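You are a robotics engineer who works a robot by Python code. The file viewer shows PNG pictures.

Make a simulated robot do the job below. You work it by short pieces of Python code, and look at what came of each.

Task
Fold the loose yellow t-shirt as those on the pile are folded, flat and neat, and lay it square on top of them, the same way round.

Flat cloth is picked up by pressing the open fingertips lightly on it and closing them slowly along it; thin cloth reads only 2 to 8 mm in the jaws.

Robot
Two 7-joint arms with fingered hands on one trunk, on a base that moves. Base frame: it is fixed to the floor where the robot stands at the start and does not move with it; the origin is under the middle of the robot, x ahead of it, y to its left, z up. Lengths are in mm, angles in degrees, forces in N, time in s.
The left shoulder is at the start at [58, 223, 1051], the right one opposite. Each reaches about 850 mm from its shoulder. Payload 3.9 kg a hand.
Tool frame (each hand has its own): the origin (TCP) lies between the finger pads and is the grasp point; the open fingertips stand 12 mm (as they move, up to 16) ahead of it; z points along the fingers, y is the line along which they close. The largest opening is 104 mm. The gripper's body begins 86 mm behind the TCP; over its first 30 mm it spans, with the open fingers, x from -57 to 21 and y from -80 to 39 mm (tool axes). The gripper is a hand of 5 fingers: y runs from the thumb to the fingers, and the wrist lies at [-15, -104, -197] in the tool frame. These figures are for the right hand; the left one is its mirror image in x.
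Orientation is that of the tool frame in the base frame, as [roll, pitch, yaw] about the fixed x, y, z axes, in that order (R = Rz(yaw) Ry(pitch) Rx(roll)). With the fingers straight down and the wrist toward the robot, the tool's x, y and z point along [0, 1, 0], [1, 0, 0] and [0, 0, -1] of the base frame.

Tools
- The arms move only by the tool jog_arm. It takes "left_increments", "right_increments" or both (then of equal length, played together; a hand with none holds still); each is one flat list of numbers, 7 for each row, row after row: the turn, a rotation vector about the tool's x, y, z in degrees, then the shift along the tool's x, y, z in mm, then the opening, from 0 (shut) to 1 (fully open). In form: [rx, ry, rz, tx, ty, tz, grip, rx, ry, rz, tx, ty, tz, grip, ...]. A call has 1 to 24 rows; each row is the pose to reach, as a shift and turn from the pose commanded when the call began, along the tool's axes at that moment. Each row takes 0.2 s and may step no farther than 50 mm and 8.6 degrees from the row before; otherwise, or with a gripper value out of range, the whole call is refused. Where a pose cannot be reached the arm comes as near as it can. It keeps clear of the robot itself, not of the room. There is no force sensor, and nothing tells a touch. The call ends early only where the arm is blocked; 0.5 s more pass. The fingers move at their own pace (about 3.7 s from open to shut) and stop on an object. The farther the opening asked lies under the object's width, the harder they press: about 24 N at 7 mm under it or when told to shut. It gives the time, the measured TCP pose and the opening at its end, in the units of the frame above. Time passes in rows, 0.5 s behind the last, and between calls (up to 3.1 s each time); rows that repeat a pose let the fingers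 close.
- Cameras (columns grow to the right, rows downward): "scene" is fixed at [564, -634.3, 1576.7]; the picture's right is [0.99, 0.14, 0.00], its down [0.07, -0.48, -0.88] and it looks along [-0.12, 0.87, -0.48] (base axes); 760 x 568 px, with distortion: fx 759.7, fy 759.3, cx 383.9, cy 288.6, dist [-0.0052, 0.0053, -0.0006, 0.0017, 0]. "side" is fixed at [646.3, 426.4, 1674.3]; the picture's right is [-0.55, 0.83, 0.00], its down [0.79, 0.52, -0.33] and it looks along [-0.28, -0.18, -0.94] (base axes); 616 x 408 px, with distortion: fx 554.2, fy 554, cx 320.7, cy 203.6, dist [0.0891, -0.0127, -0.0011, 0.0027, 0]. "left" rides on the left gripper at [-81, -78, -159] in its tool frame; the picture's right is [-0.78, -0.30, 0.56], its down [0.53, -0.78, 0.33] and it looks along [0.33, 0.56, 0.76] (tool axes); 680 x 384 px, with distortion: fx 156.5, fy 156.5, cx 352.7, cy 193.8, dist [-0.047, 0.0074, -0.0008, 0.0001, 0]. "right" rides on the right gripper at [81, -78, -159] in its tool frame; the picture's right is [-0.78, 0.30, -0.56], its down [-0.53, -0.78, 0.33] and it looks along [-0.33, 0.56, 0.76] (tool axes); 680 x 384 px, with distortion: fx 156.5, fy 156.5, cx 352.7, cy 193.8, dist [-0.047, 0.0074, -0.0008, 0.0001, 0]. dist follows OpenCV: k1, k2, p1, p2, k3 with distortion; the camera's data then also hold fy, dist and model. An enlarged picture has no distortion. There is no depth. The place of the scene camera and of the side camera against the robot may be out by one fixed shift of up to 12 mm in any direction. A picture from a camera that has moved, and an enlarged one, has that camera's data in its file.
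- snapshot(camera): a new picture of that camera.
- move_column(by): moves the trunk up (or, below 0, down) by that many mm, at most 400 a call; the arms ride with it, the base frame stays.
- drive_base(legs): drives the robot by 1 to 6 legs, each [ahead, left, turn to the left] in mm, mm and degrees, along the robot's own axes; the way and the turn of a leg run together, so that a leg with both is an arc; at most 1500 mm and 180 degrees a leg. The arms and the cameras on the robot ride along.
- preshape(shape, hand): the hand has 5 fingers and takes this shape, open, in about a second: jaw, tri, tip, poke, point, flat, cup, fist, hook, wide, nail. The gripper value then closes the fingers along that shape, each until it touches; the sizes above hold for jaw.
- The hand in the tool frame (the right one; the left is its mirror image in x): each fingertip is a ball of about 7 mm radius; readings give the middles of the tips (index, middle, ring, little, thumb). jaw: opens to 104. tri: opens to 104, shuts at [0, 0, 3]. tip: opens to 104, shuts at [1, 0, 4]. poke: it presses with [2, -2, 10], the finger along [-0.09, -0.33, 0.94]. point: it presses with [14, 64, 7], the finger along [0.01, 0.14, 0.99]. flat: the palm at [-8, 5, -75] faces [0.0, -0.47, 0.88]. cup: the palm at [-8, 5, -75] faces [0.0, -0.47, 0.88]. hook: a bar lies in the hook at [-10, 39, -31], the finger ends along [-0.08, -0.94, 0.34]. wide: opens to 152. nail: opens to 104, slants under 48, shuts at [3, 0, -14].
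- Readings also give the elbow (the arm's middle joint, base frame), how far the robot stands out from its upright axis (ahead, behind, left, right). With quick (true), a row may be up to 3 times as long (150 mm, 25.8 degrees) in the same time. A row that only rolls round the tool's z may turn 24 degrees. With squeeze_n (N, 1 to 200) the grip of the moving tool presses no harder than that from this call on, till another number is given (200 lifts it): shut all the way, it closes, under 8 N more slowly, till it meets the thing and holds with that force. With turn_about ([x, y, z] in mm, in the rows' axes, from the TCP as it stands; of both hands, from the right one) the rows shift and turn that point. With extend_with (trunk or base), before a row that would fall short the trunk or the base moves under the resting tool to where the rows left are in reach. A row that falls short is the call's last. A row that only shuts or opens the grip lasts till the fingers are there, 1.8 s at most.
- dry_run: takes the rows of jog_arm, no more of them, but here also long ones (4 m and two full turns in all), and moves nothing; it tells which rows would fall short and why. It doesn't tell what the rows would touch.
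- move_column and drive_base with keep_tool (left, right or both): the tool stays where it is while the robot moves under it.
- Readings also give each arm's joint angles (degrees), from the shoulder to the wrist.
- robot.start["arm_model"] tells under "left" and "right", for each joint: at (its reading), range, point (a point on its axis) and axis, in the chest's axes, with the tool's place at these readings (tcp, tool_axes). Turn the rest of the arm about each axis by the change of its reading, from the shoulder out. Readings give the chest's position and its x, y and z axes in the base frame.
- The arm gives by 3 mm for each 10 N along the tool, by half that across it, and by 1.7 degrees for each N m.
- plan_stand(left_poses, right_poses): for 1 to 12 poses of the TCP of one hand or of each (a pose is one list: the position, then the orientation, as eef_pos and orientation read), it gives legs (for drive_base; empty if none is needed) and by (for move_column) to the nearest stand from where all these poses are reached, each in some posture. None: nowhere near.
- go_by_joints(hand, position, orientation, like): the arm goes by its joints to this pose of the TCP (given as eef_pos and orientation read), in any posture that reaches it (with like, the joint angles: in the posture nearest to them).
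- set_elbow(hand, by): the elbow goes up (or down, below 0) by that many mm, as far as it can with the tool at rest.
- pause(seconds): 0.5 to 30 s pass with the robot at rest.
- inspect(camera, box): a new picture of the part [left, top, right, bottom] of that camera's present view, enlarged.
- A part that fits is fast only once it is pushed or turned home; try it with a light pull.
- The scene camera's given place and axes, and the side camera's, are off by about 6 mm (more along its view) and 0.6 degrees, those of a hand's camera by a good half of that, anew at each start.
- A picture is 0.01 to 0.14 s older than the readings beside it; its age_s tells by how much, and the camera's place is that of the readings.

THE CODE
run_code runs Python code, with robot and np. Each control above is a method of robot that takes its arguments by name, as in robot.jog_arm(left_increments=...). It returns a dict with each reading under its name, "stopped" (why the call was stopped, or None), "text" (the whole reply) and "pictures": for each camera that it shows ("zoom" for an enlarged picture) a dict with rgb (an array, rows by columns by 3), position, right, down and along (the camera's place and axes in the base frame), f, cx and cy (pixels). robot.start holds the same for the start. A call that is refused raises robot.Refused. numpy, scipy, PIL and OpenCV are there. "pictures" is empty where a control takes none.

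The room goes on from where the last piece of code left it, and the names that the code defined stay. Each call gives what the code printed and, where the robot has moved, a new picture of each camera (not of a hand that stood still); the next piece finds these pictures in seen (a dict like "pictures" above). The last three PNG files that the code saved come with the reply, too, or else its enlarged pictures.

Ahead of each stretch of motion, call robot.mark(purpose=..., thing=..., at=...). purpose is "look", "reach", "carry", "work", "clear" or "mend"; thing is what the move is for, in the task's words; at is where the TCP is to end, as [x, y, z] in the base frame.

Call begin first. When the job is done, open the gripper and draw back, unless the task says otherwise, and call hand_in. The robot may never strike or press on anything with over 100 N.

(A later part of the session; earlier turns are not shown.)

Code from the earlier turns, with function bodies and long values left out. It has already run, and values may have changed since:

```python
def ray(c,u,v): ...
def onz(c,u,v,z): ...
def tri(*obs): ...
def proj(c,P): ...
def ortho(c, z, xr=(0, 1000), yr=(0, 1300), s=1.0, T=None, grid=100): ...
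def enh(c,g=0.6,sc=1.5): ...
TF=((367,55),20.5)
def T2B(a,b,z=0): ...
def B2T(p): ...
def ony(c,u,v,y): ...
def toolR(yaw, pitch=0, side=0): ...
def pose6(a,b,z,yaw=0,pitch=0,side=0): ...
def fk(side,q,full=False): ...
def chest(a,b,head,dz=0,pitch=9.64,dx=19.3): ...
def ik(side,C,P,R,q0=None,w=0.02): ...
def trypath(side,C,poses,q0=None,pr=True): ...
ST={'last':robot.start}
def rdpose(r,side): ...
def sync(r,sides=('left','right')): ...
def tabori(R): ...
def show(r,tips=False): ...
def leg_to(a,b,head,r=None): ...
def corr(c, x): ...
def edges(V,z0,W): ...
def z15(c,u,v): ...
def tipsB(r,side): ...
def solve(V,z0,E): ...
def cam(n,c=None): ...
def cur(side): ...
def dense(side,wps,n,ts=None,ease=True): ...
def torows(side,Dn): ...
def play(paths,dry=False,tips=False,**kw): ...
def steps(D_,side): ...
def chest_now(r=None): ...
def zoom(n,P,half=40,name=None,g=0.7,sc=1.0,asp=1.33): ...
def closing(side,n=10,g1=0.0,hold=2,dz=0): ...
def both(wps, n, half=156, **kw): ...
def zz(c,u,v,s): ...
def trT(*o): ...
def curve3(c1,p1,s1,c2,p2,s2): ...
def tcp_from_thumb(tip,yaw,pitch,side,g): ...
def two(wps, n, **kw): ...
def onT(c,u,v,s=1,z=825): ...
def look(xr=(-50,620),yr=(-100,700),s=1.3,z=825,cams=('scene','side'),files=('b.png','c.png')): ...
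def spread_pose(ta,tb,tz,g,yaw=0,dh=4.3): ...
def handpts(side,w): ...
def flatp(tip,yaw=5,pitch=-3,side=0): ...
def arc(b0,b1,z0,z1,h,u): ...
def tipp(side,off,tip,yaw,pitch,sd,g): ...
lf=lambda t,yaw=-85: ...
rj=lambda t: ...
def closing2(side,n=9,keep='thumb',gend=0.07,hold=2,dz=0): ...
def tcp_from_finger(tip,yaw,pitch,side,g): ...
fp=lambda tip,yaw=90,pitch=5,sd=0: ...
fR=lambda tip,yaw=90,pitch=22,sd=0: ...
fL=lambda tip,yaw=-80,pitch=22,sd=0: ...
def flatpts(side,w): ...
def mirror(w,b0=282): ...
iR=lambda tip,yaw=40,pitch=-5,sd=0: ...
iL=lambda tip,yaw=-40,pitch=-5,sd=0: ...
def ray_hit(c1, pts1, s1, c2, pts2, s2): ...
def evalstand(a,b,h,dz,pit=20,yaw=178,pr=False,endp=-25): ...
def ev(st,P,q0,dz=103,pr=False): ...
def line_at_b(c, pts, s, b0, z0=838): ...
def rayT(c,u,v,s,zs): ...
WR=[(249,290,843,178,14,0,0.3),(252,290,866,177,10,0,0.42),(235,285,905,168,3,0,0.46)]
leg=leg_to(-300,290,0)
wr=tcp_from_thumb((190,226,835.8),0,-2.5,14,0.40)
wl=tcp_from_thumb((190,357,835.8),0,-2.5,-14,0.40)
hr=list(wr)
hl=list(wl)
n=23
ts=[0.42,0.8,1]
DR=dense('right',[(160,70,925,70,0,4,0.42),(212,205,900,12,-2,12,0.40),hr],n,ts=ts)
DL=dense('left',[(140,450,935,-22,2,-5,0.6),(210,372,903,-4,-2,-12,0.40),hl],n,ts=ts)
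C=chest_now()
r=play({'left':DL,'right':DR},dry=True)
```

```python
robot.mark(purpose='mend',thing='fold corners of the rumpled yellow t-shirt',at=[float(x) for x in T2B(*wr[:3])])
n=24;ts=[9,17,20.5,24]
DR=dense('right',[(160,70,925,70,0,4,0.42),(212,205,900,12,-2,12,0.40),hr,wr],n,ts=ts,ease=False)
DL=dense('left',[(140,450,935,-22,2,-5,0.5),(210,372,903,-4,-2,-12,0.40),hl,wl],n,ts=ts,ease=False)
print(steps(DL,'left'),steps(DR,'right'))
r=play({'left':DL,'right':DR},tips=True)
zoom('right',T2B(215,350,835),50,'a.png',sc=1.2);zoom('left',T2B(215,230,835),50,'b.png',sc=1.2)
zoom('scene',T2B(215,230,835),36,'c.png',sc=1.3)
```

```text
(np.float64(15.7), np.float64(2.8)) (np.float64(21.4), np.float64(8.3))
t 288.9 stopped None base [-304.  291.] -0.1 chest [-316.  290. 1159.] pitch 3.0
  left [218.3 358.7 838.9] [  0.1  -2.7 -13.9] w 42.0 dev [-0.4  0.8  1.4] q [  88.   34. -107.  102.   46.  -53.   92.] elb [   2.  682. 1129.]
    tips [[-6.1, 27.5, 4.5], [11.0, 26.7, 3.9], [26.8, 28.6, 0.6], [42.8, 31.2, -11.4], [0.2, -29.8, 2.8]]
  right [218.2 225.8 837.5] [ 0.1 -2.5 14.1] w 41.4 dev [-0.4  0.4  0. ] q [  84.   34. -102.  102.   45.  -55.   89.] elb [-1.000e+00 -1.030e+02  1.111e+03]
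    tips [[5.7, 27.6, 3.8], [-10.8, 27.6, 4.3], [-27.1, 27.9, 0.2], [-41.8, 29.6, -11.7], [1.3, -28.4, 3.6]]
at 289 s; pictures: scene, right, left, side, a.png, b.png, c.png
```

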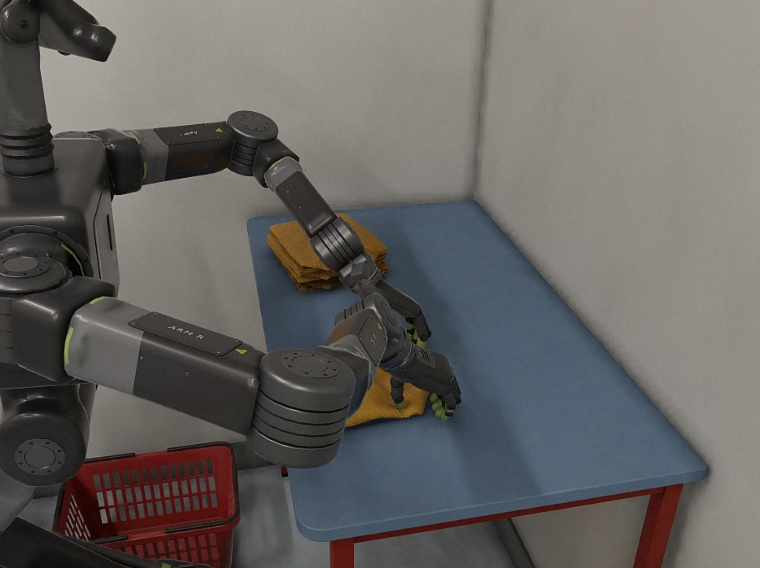

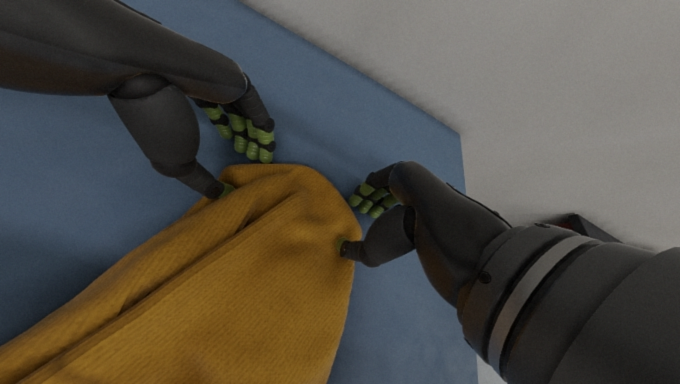

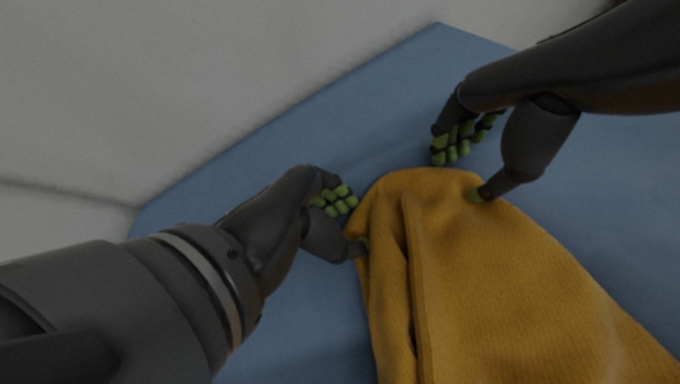

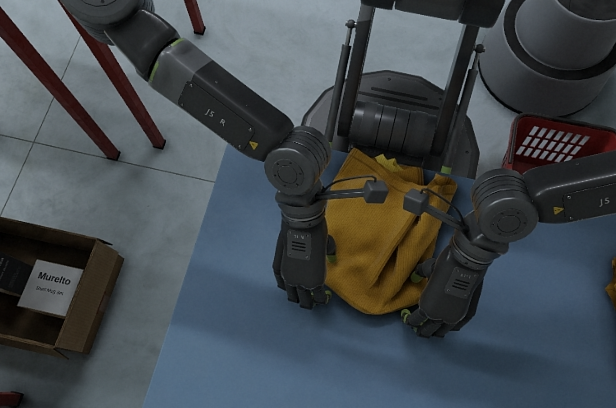

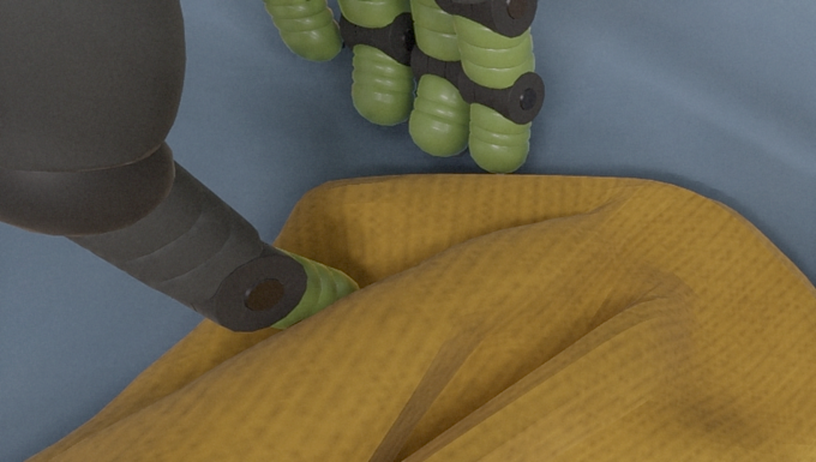

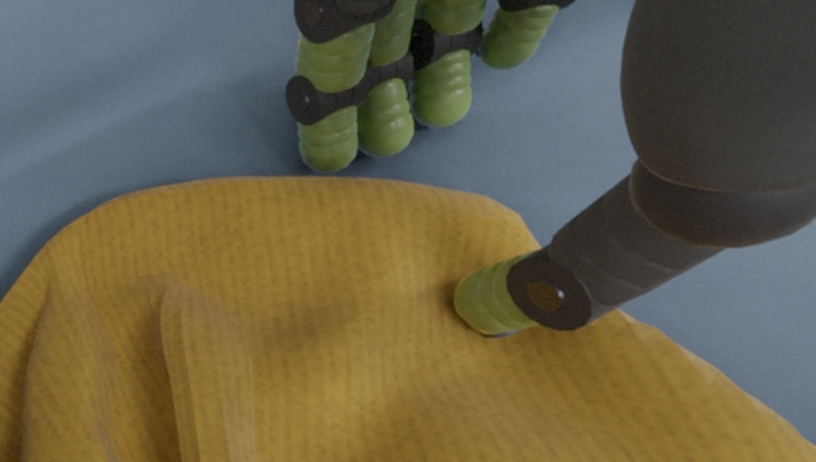

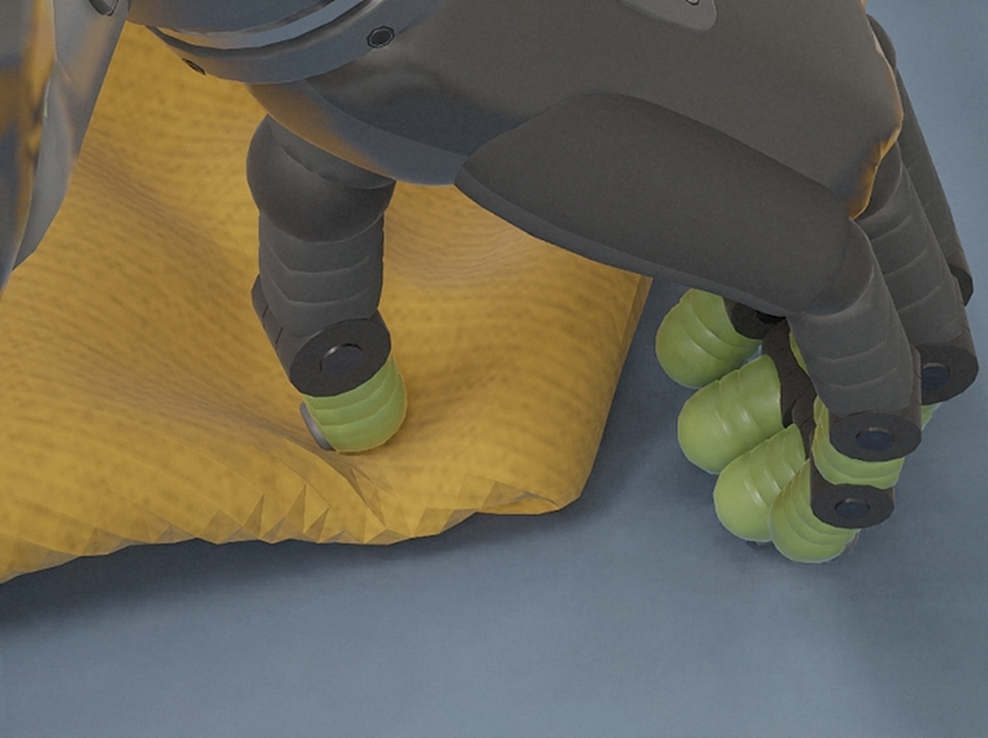

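```python
def close_thumb(side,n=10,gend=0.09,dp=-3,dz=0):
    w=cur(side);t=B2T(T2B(*w[:3])+toolR(*w[3:6])@np.array([0,-(w[6]*52+7.5),3]));out=[]
    for k in range(1,n+1):
        g=w[6]*(1-k/n);v=tcp_from_thumb(t+[0,0,dz*min(k/3,1)],w[3],w[4]+dp*k/n,w[5],max(g,gend));v[6]=g;out.append(v)
    return np.array(out+[out[-1]]*2)
DL=close_thumb('left',9,dz=-0.5);DR=close_thumb('right',9,dz=-0.5)
r=play({'left':DL,'right':DR},tips=True,squeeze_n=12)
zoom('right',T2B(205,350,835),45,'a.png',sc=1.2);zoom('left',T2B(205,230,835),45,'b.png',sc=1.2)
zoom('scene',T2B(205,230,835),36,'c.png',sc=1.3)
```

```text
t 291.6 stopped None base [-304.  291.] -0.1 chest [-317.  290. 1160.] pitch 3.0
  left [203.3 358.3 837.6] [  0.   -5.5 -13.9] w 9.8 dev [0.7 0.8 0.6] q [  89.   35. -108.  103.   50.  -53.   91.] elb [   2.  684. 1133.]
    tips [[-5.5, 9.2, 3.3], [10.9, 12.7, 4.1], [26.7, 6.0, 0.5], [41.9, 8.1, -12.1], [-1.8, -5.1, 0.0]]
  right [202.3 225.5 837.9] [ 0.1 -5.2 14.1] w 0.0 dev [-0.2  0.2  0.9] q [  84.   35. -101.  103.   48.  -56.   88.] elb [  -3. -106. 1112.]
    tips [[6.8, 6.1, 4.9], [-10.8, 6.2, 5.7], [-27.0, 0.4, 1.5], [-42.0, 2.2, -12.1], [1.2, -11.9, 4.4]]
at 292 s; pictures: scene, right, left, side, a.png, b.png, c.png
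```

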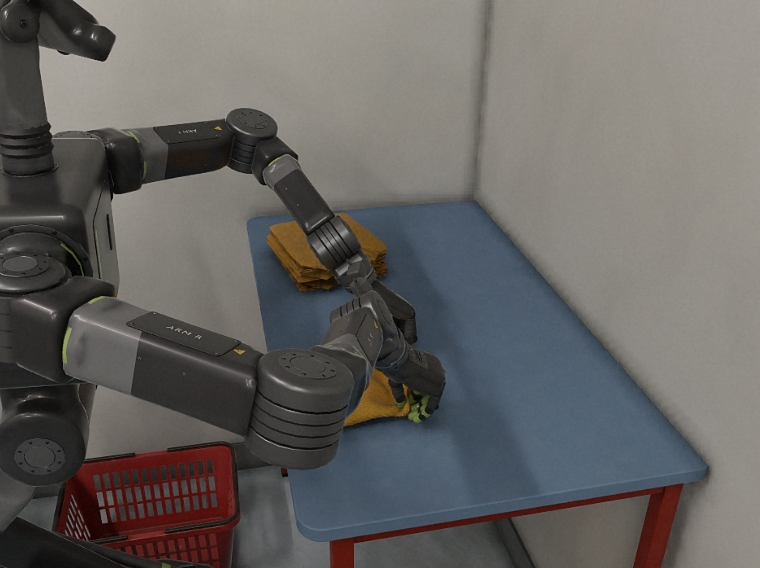

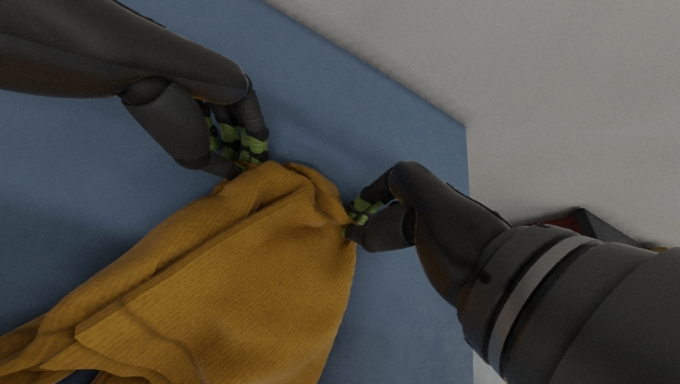

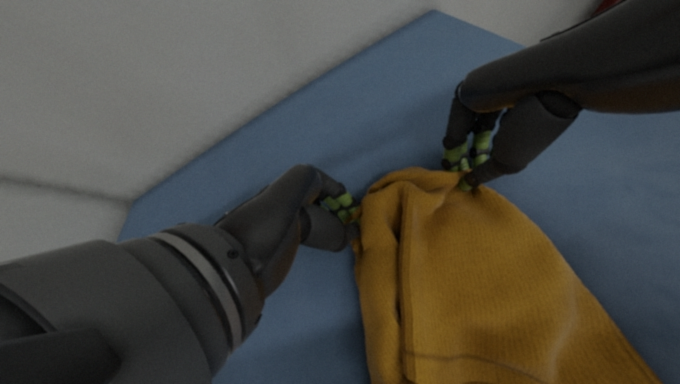

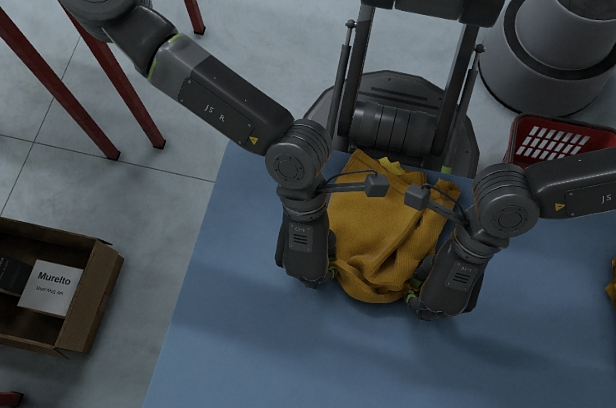

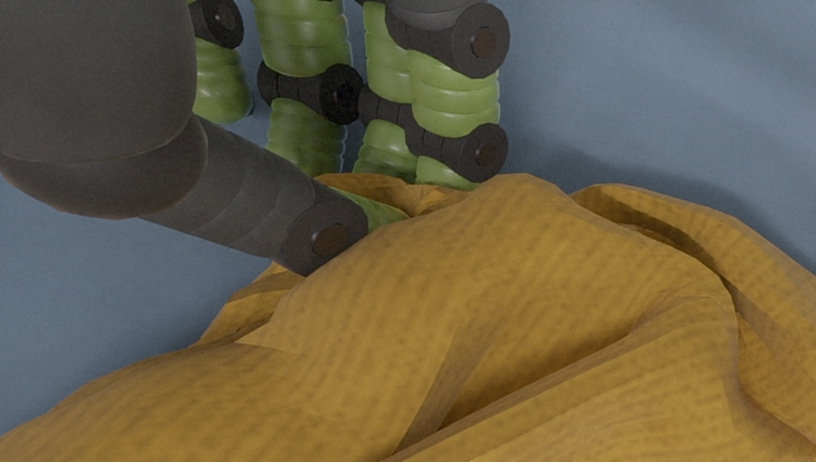

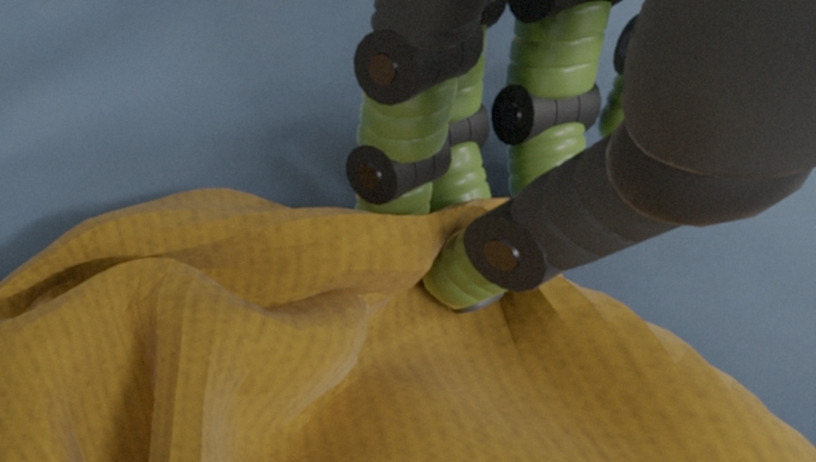

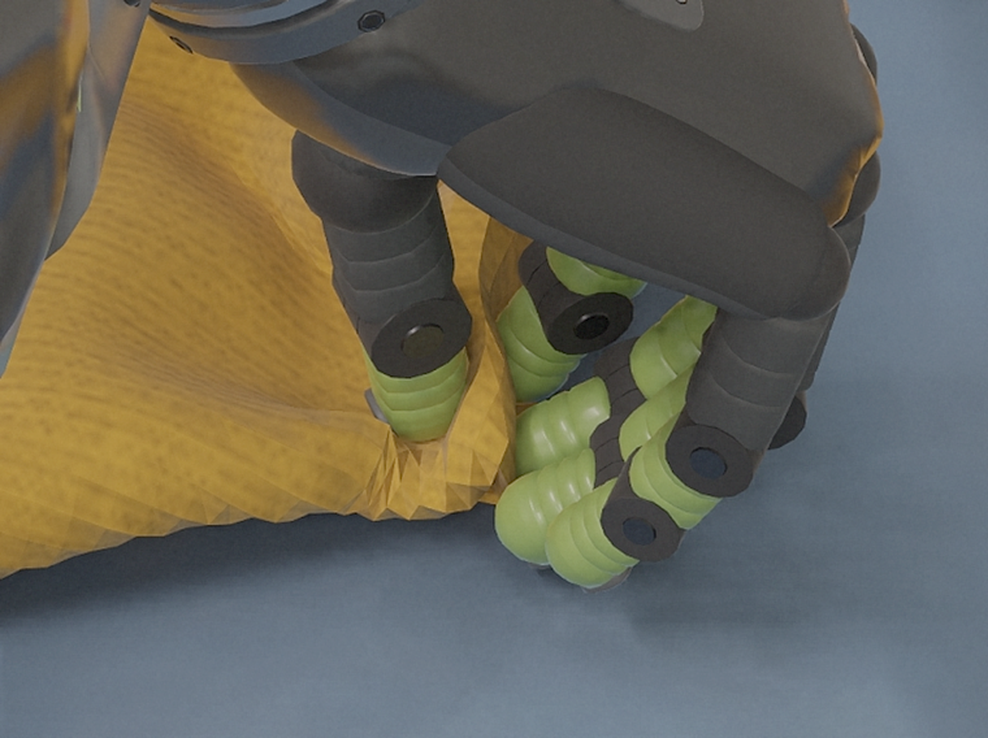

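```python
DR=dense('right',[(203,225,845,0,-5,14,0),(204,221,872,0,-3,13,0),(200,218,915,0,0,12,0)],9,ts=[3,6,9],ease=False)
DL=dense('left',[(203,358,845,0,-5,-14,0),(204,361,872,0,-3,-13,0),(200,364,915,0,0,-12,0)],9,ts=[3,6,9],ease=False)
r=play({'left':DL,'right':DR},tips=True)
zoom('right',T2B(200,340,905),50,'a.png',sc=1.2);zoom('left',T2B(200,240,905),50,'b.png',sc=1.2)
zoom('side',T2B(130,290,870),90,'c.png',sc=1.3)
```

```text
t 295.0 stopped None base [-304.  291.] -0.1 chest [-316.  290. 1160.] pitch 3.0
  left [199.4 364.  915.4] [  0.2  -0.1 -12.1] w 7.6 dev [-0.6 -0.2  0.4] q [  97.   38. -105.  112.   51.  -61.   92.] elb [  -7.  698. 1174.]
    tips [[-6.1, 9.8, 3.9], [10.5, 9.2, 2.6], [26.9, 6.5, -0.4], [43.0, 7.6, -12.6], [-2.1, -4.9, 0.8]]
  right [200.2 218.2 915.7] [ 0.  -0.2 11.8] w 0.0 dev [0.1 0.3 0.7] q [ 92.  38. -98. 112.  50. -65.  88.] elb [  -8. -119. 1149.]
    tips [[6.8, 6.1, 4.9], [-10.1, 5.6, 7.0], [-27.0, 0.4, 1.5], [-42.0, 2.2, -12.1], [0.8, -11.0, 4.4]]
at 295 s; pictures: scene, right, left, side, a.png, b.png, c.png
```

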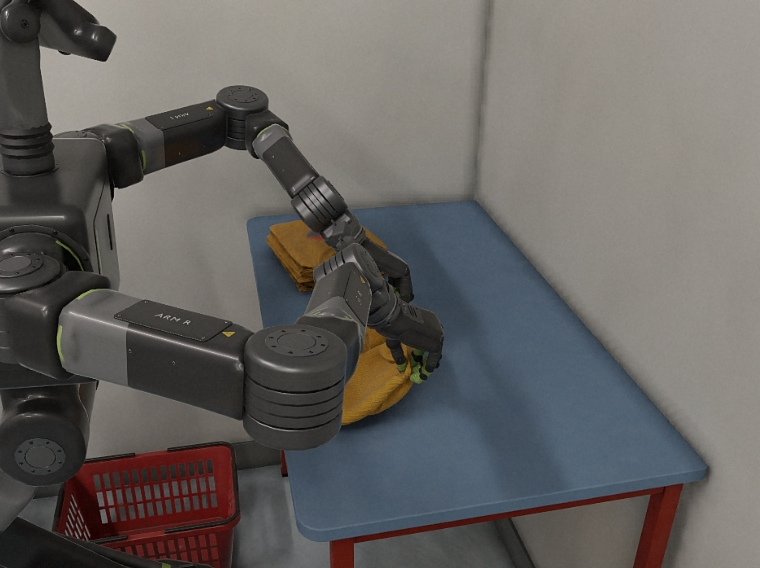

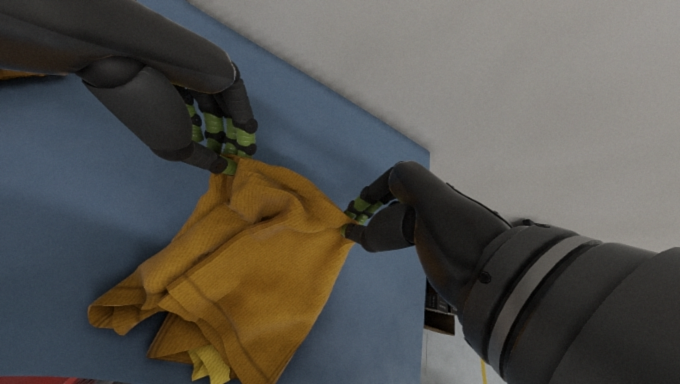

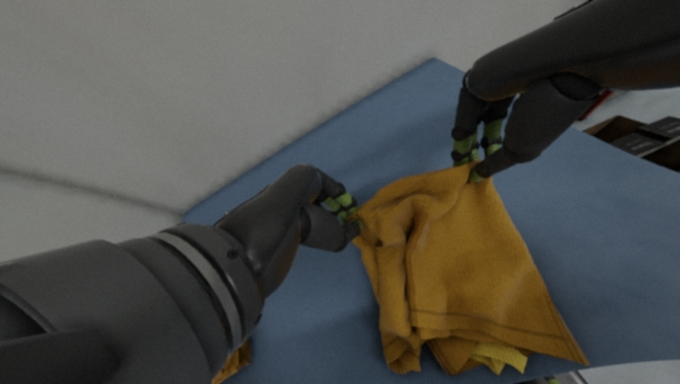

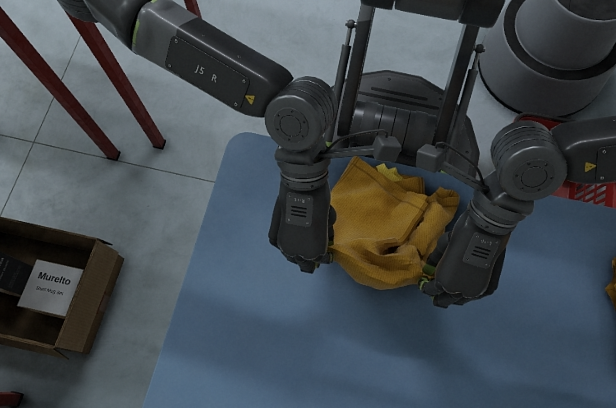

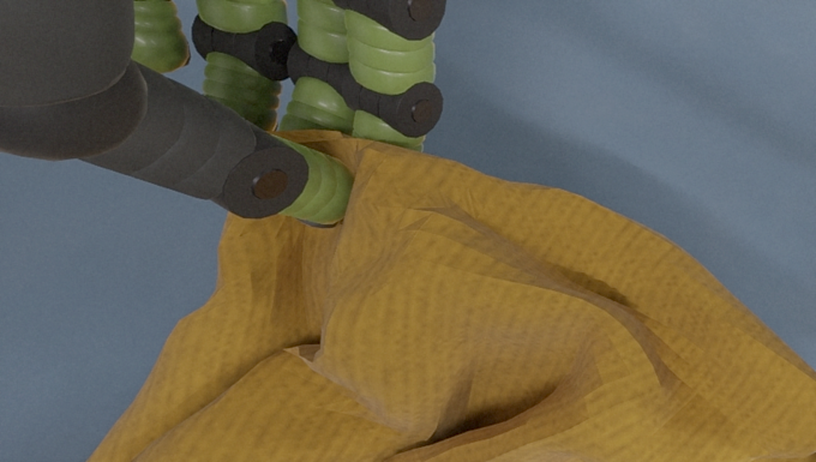

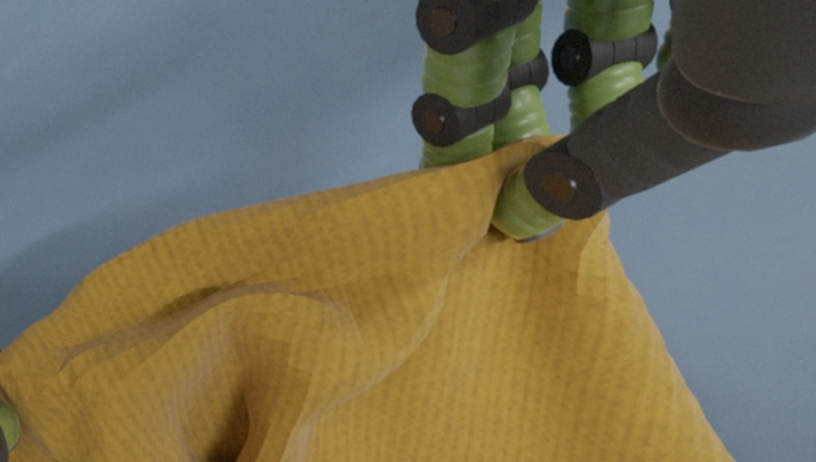

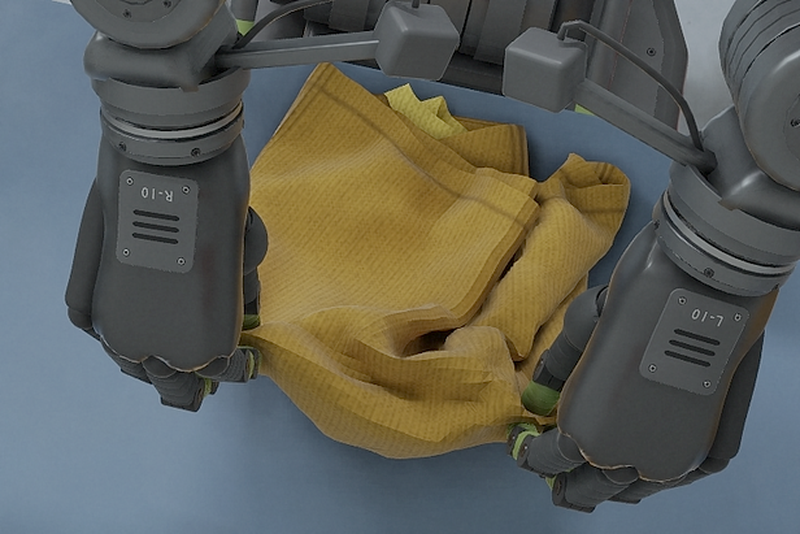

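```python
DR=dense('right',[(190,214,1000,0,0,12,0),(180,212,1105,0,0,12,0)],12)
DL=dense('left',[(190,368,1000,0,0,-12,0),(180,370,1105,0,0,-12,0)],12)
r=play({'left':DL,'right':DR},dry=True)
if 'every row' in r['text']:
    r=play({'left':DL,'right':DR},tips=True)
    zoom('right',T2B(180,300,1020),90,'a.png',sc=1.4);zoom('left',T2B(180,280,1020),90,'b.png',sc=1.4)
    zoom('scene',T2B(180,290,950),100,'c.png',sc=1.3)
```

```text
every row is in reach
left fingertips at the last pose, as now bent (base frame): [[418.0, 462.0, 1102.0], [411.0, 477.0, 1100.0], [402.0, 491.0, 1099.0], [398.0, 508.0, 1108.0], [402.0, 461.0, 1104.0]]
right fingertips at the last pose, as now bent (base frame): [[464.0, 326.0, 1101.0], [470.0, 310.0, 1097.0], [470.0, 292.0, 1098.0], [478.0, 277.0, 1108.0], [450.0, 315.0, 1101.0]]
t 298.0 stopped None base [-304.  291.] -0.1 chest [-316.  290. 1158.] pitch 3.1
  left [ 179.4  369.7 1105.2] [  0.2   0.  -12. ] w 7.6 dev [-0.4 -0.5  0.2] q [117.  40. -93. 112.  79. -74.  80.] elb [ -35.  706. 1265.]
    tips [[-6.1, 9.8, 3.9], [10.5, 9.2, 2.6], [26.9, 6.5, -0.4], [43.0, 7.6, -12.6], [-2.1, -4.9, 0.8]]
  right [ 179.6  212.2 1105.6] [ 0.  -0.2 11.8] w 0.0 dev [-0.5  0.1  0.6] q [112.  39. -87. 111.  77. -78.  79.] elb [ -26. -124. 1245.]
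    tips [[6.8, 6.1, 4.9], [-11.2, 6.2, 5.0], [-27.0, 0.4, 1.5], [-42.0, 2.2, -12.1], [0.8, -11.0, 4.4]]
at 299 s; pictures: scene, right, left, side, a.png, b.png, c.png
```

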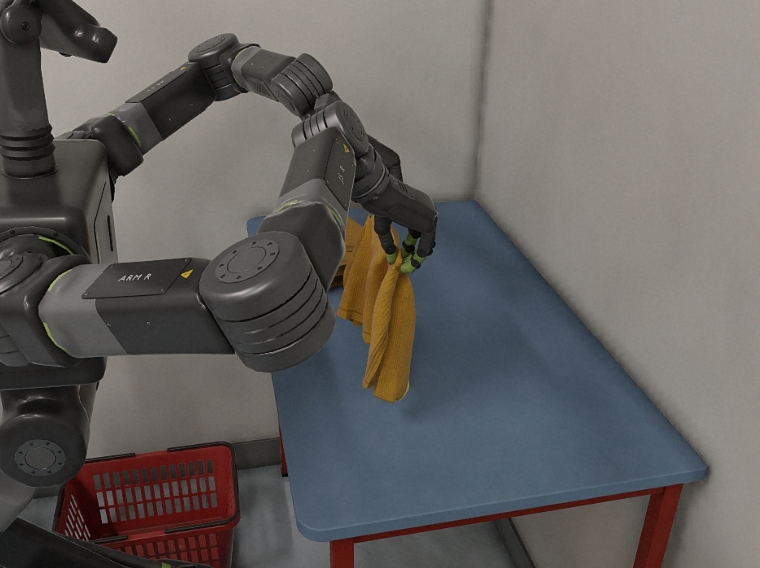

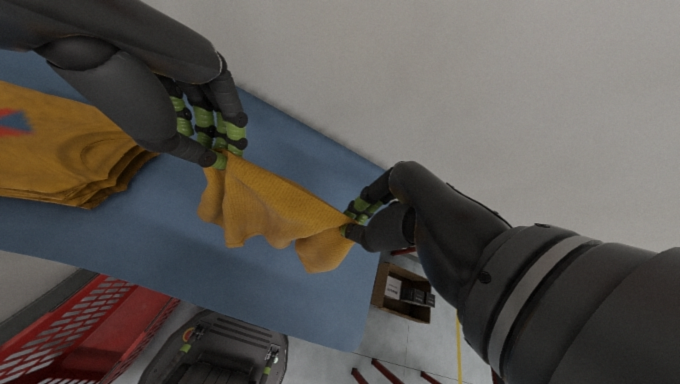

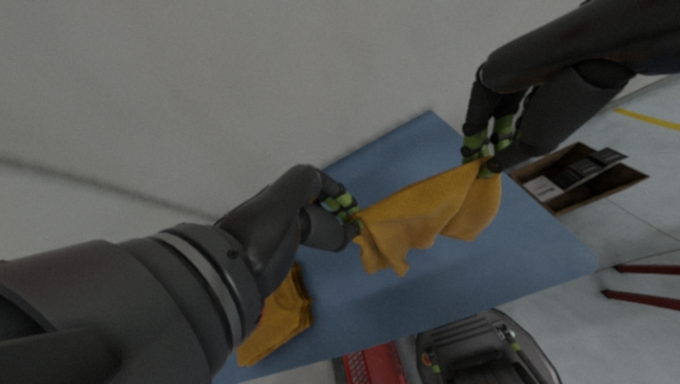

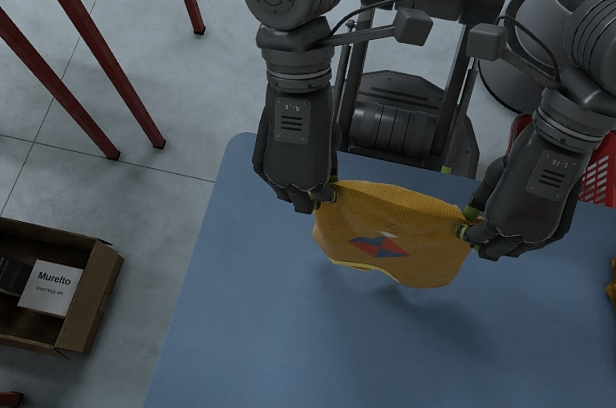

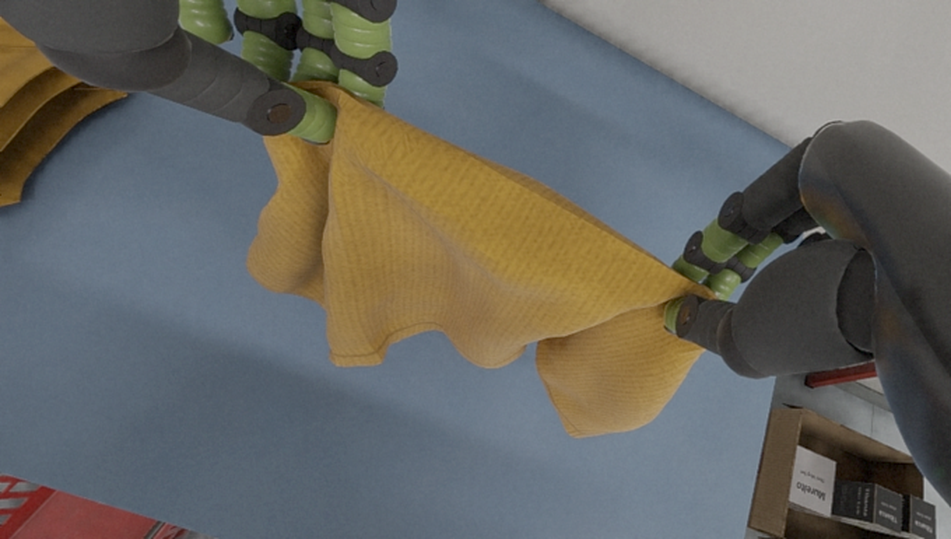

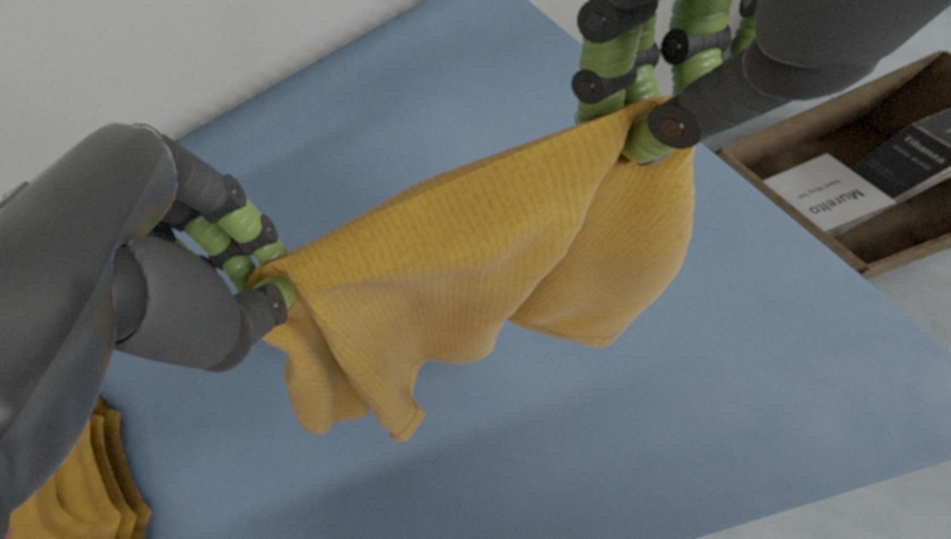

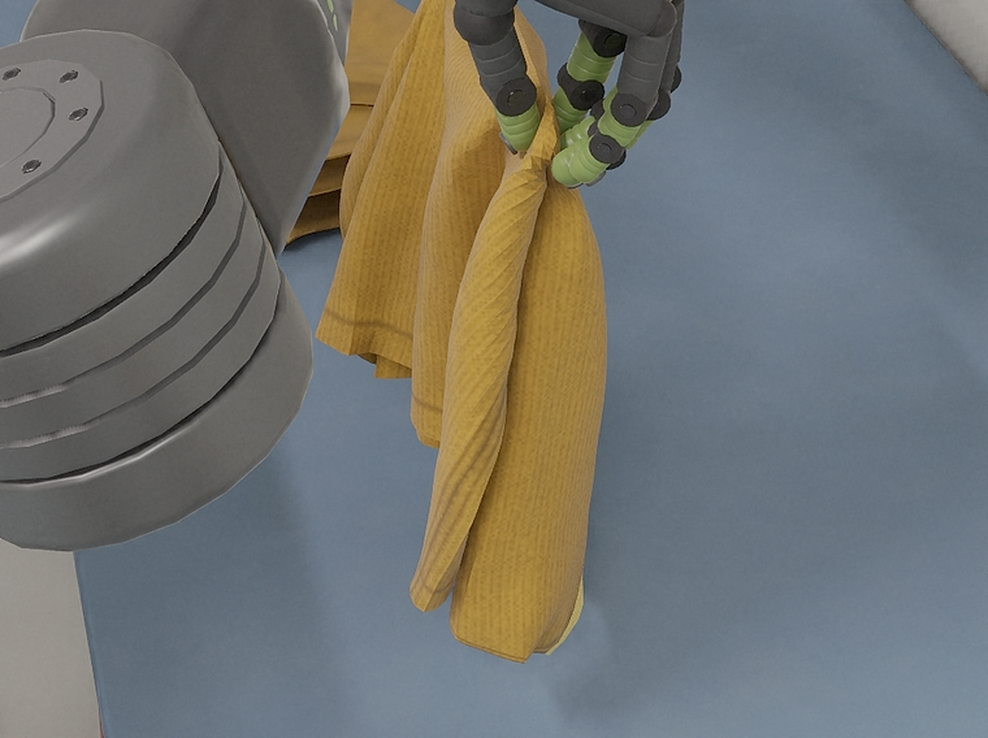

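```python
W=[(70,1102,-8),(-28,1090,-16),(-34,1035,-18),(30,1005,-14),(120,940,-12),(195,862,-18)]
ts=[5,10,13.5,17,21,26]
DR=dense('right',[(a,212,z,0,p,12,0) for a,z,p in W],26,ts=ts,ease=False);DL=dense('left',[(a,370,z,0,p,-12,0) for a,z,p in W],26,ts=ts,ease=False)
print(steps(DR,'right'))
r=play({'left':DL,'right':DR},dry=True)
zoom('side',T2B(190,290,950),70,'a.png',sc=1.4)
```

```text
(np.float64(29.5), np.float64(2.0))
every row is in reach
left fingertips at the last pose, as now bent (base frame): [[431.0, 466.0, 856.0], [423.0, 482.0, 854.0], [414.0, 496.0, 855.0], [413.0, 514.0, 862.0], [416.0, 466.0, 863.0]]
right fingertips at the last pose, as now bent (base frame): [[477.0, 330.0, 857.0], [482.0, 314.0, 853.0], [482.0, 297.0, 856.0], [493.0, 282.0, 864.0], [464.0, 320.0, 862.0]]
at 299 s; pictures: scene, side, a.png
```

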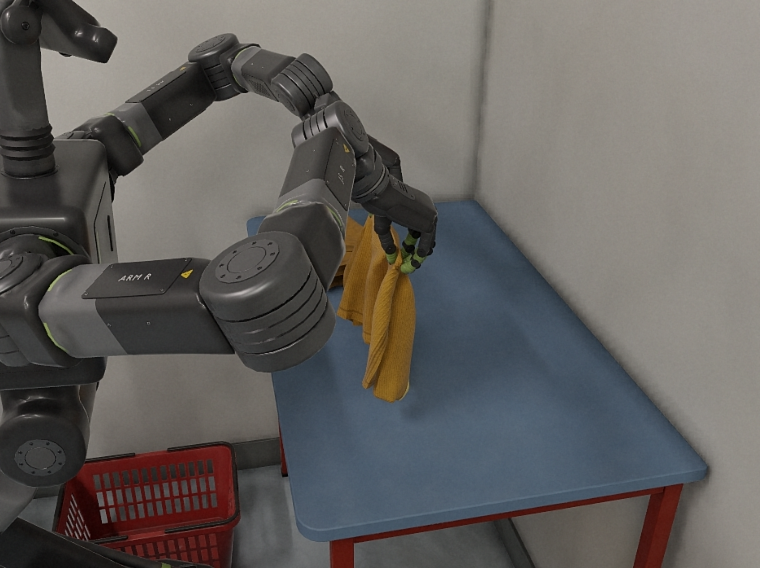

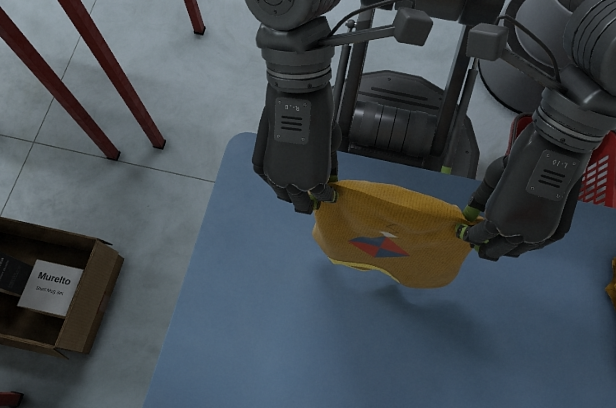

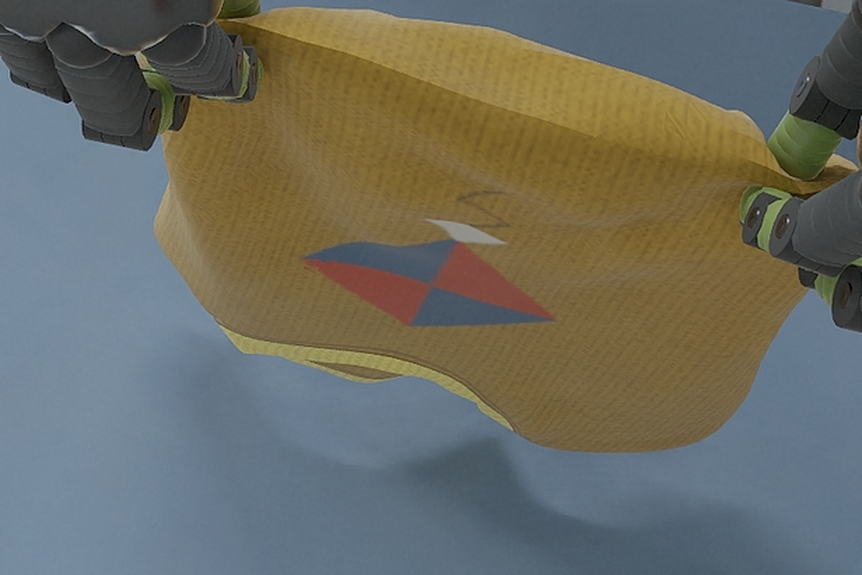

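```python
robot.mark(purpose='mend',thing='lay the yellow t-shirt flat again',at=[float(x) for x in T2B(195,212,862)])
DR=dense('right',[(a,212,z,0,p,12,0) for a,z,p in W[:3]],13,ts=ts[:3]);DL=dense('left',[(a,370,z,0,p,-12,0) for a,z,p in W[:3]],13,ts=ts[:3])
r=play({'left':DL,'right':DR})
zoom('scene',T2B(-20,290,880),100,'a.png',sc=1.2)
DR=dense('right',[(a,212,z,0,p,12,0) for a,z,p in W[3:]],16,ts=[3.5,7.5,12.5]);DL=dense('left',[(a,370,z,0,p,-12,0) for a,z,p in W[3:]],16,ts=[3.5,7.5,12.5])
r=play({'left':DL,'right':DR},tips=True)
zoom('right',T2B(70,290,835),95,'b.png',sc=1.4);zoom('side',T2B(90,290,840),95,'c.png',sc=1.4)
```

```text
t 302.6 stopped None base [-304.  291.] -0.1 chest [-317.  290. 1159.] pitch 3.0
  left [ -33.8  369.8 1034.5] [ -0.  -18.  -11.9] w 7.6 dev [ 0.2 -0.2 -0.5] q [119.  44. -92. 143.  93. -78. 106.] elb [ -54.  727. 1267.]
  right [ -33.   212.3 1034.5] [  0.  -17.8  12. ] w 0.0 dev [ 0.8  0.6 -0.5] q [112.  44. -85. 143.  92. -84. 107.] elb [ -41. -145. 1242.]
t 307.4 stopped None base [-304.  291.] -0.1 chest [-316.  290. 1160.] pitch 3.0
  left [195.5 370.1 861.7] [ -0.1 -17.8 -12.2] w 7.6 dev [ 0.4  0.2 -0.3] q [  94.   34. -106.   97.   73.  -58.   76.] elb [   5.  679. 1157.]
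    tips [[-6.1, 9.2, 2.8], [10.4, 7.3, 2.5], [26.9, 6.5, -0.4], [43.0, 7.6, -12.6], [-2.1, -4.9, 0.8]]
  right [194.9 212.2 861.4] [ -0.1 -17.8  12.2] w 0.0 dev [-0.1  0.1 -0.6] q [ 89.  34. -99.  97.  70. -62.  75.] elb [   3. -101. 1135.]
    tips [[6.8, 6.1, 4.9], [-11.2, 6.2, 5.0], [-27.0, 0.4, 1.5], [-42.0, 2.2, -12.1], [0.8, -11.0, 4.4]]
at 308 s; pictures: scene, right, left, side, a.png, b.png, c.png
```

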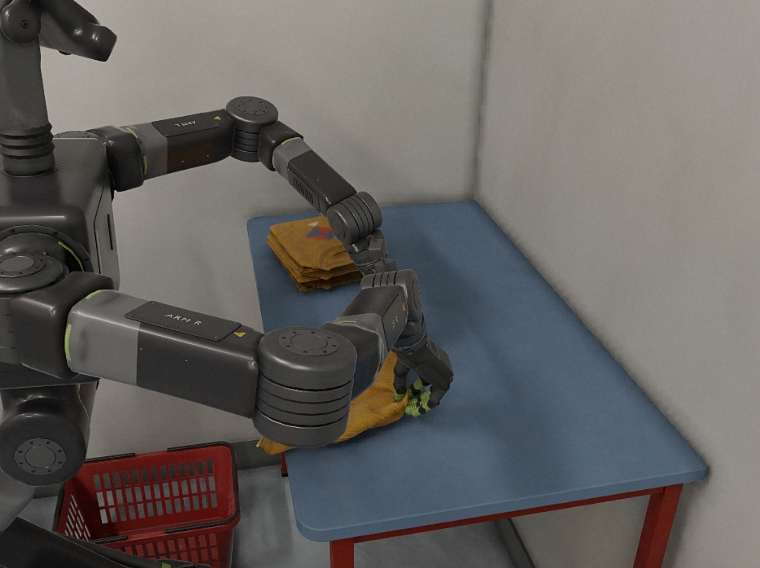

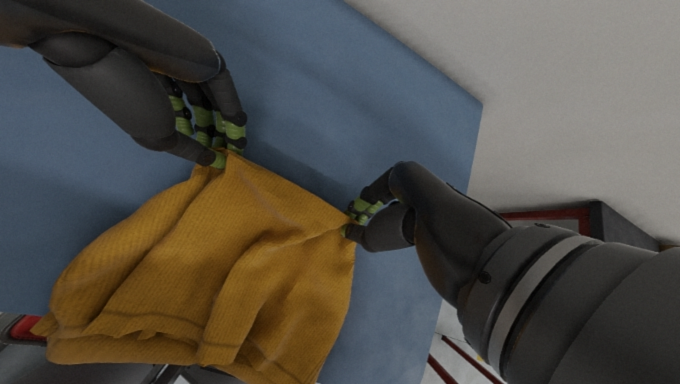

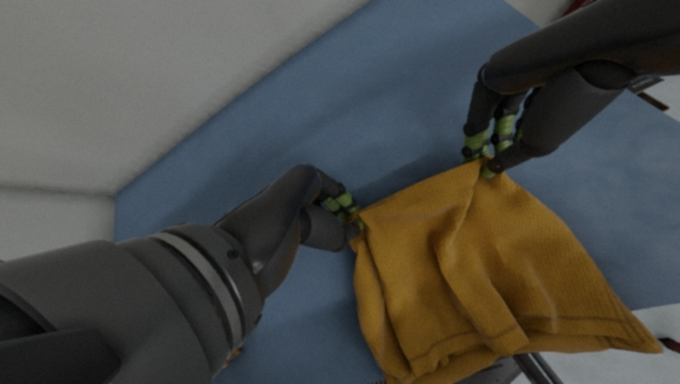

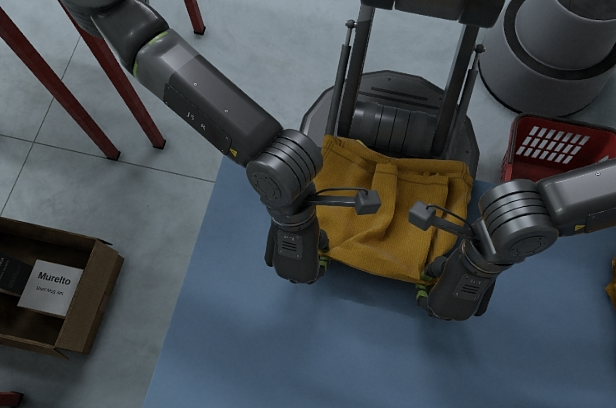

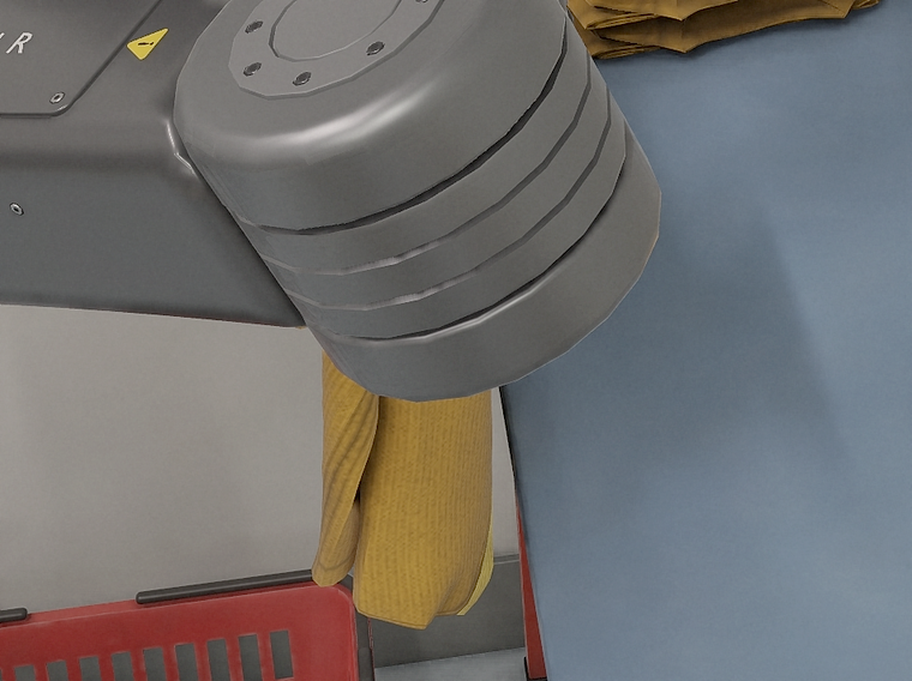

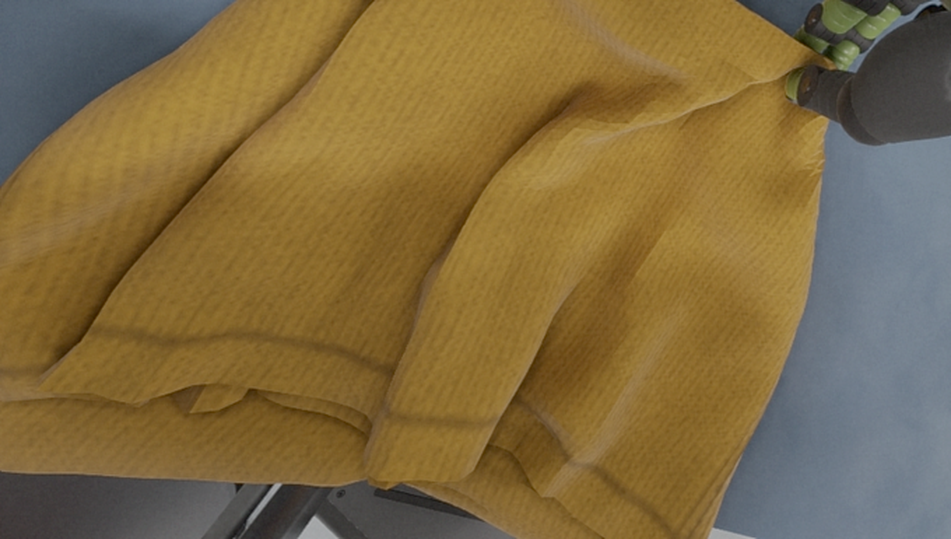

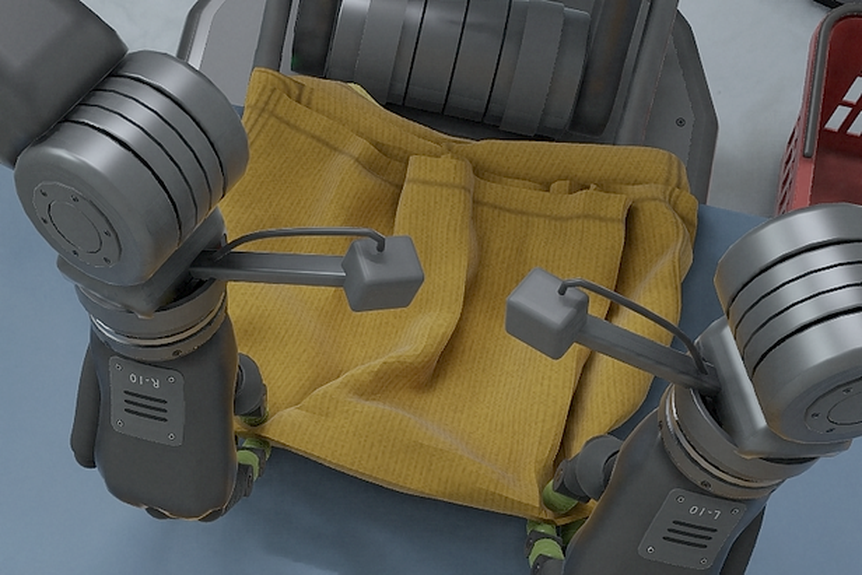

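```python
ZD=zoom('side',T2B(70,290,840),110,None);ortho(ZD,838,xr=(-90,260),yr=(120,470),s=2.6,T=TF,grid=50).save('a.png')
z=robot.inspect(camera='right',box=[0,220,360,384])['pictures']['zoom'];ZR=cam('right',z);enh(z,0.7,1.5).save('b.png')
z=robot.inspect(camera='left',box=[330,220,680,384])['pictures']['zoom'];ZL=cam('left',z);enh(z,0.7,1.5).save('c.png')
```

```text
at 308 s; pictures: a.png, b.png, c.png
```

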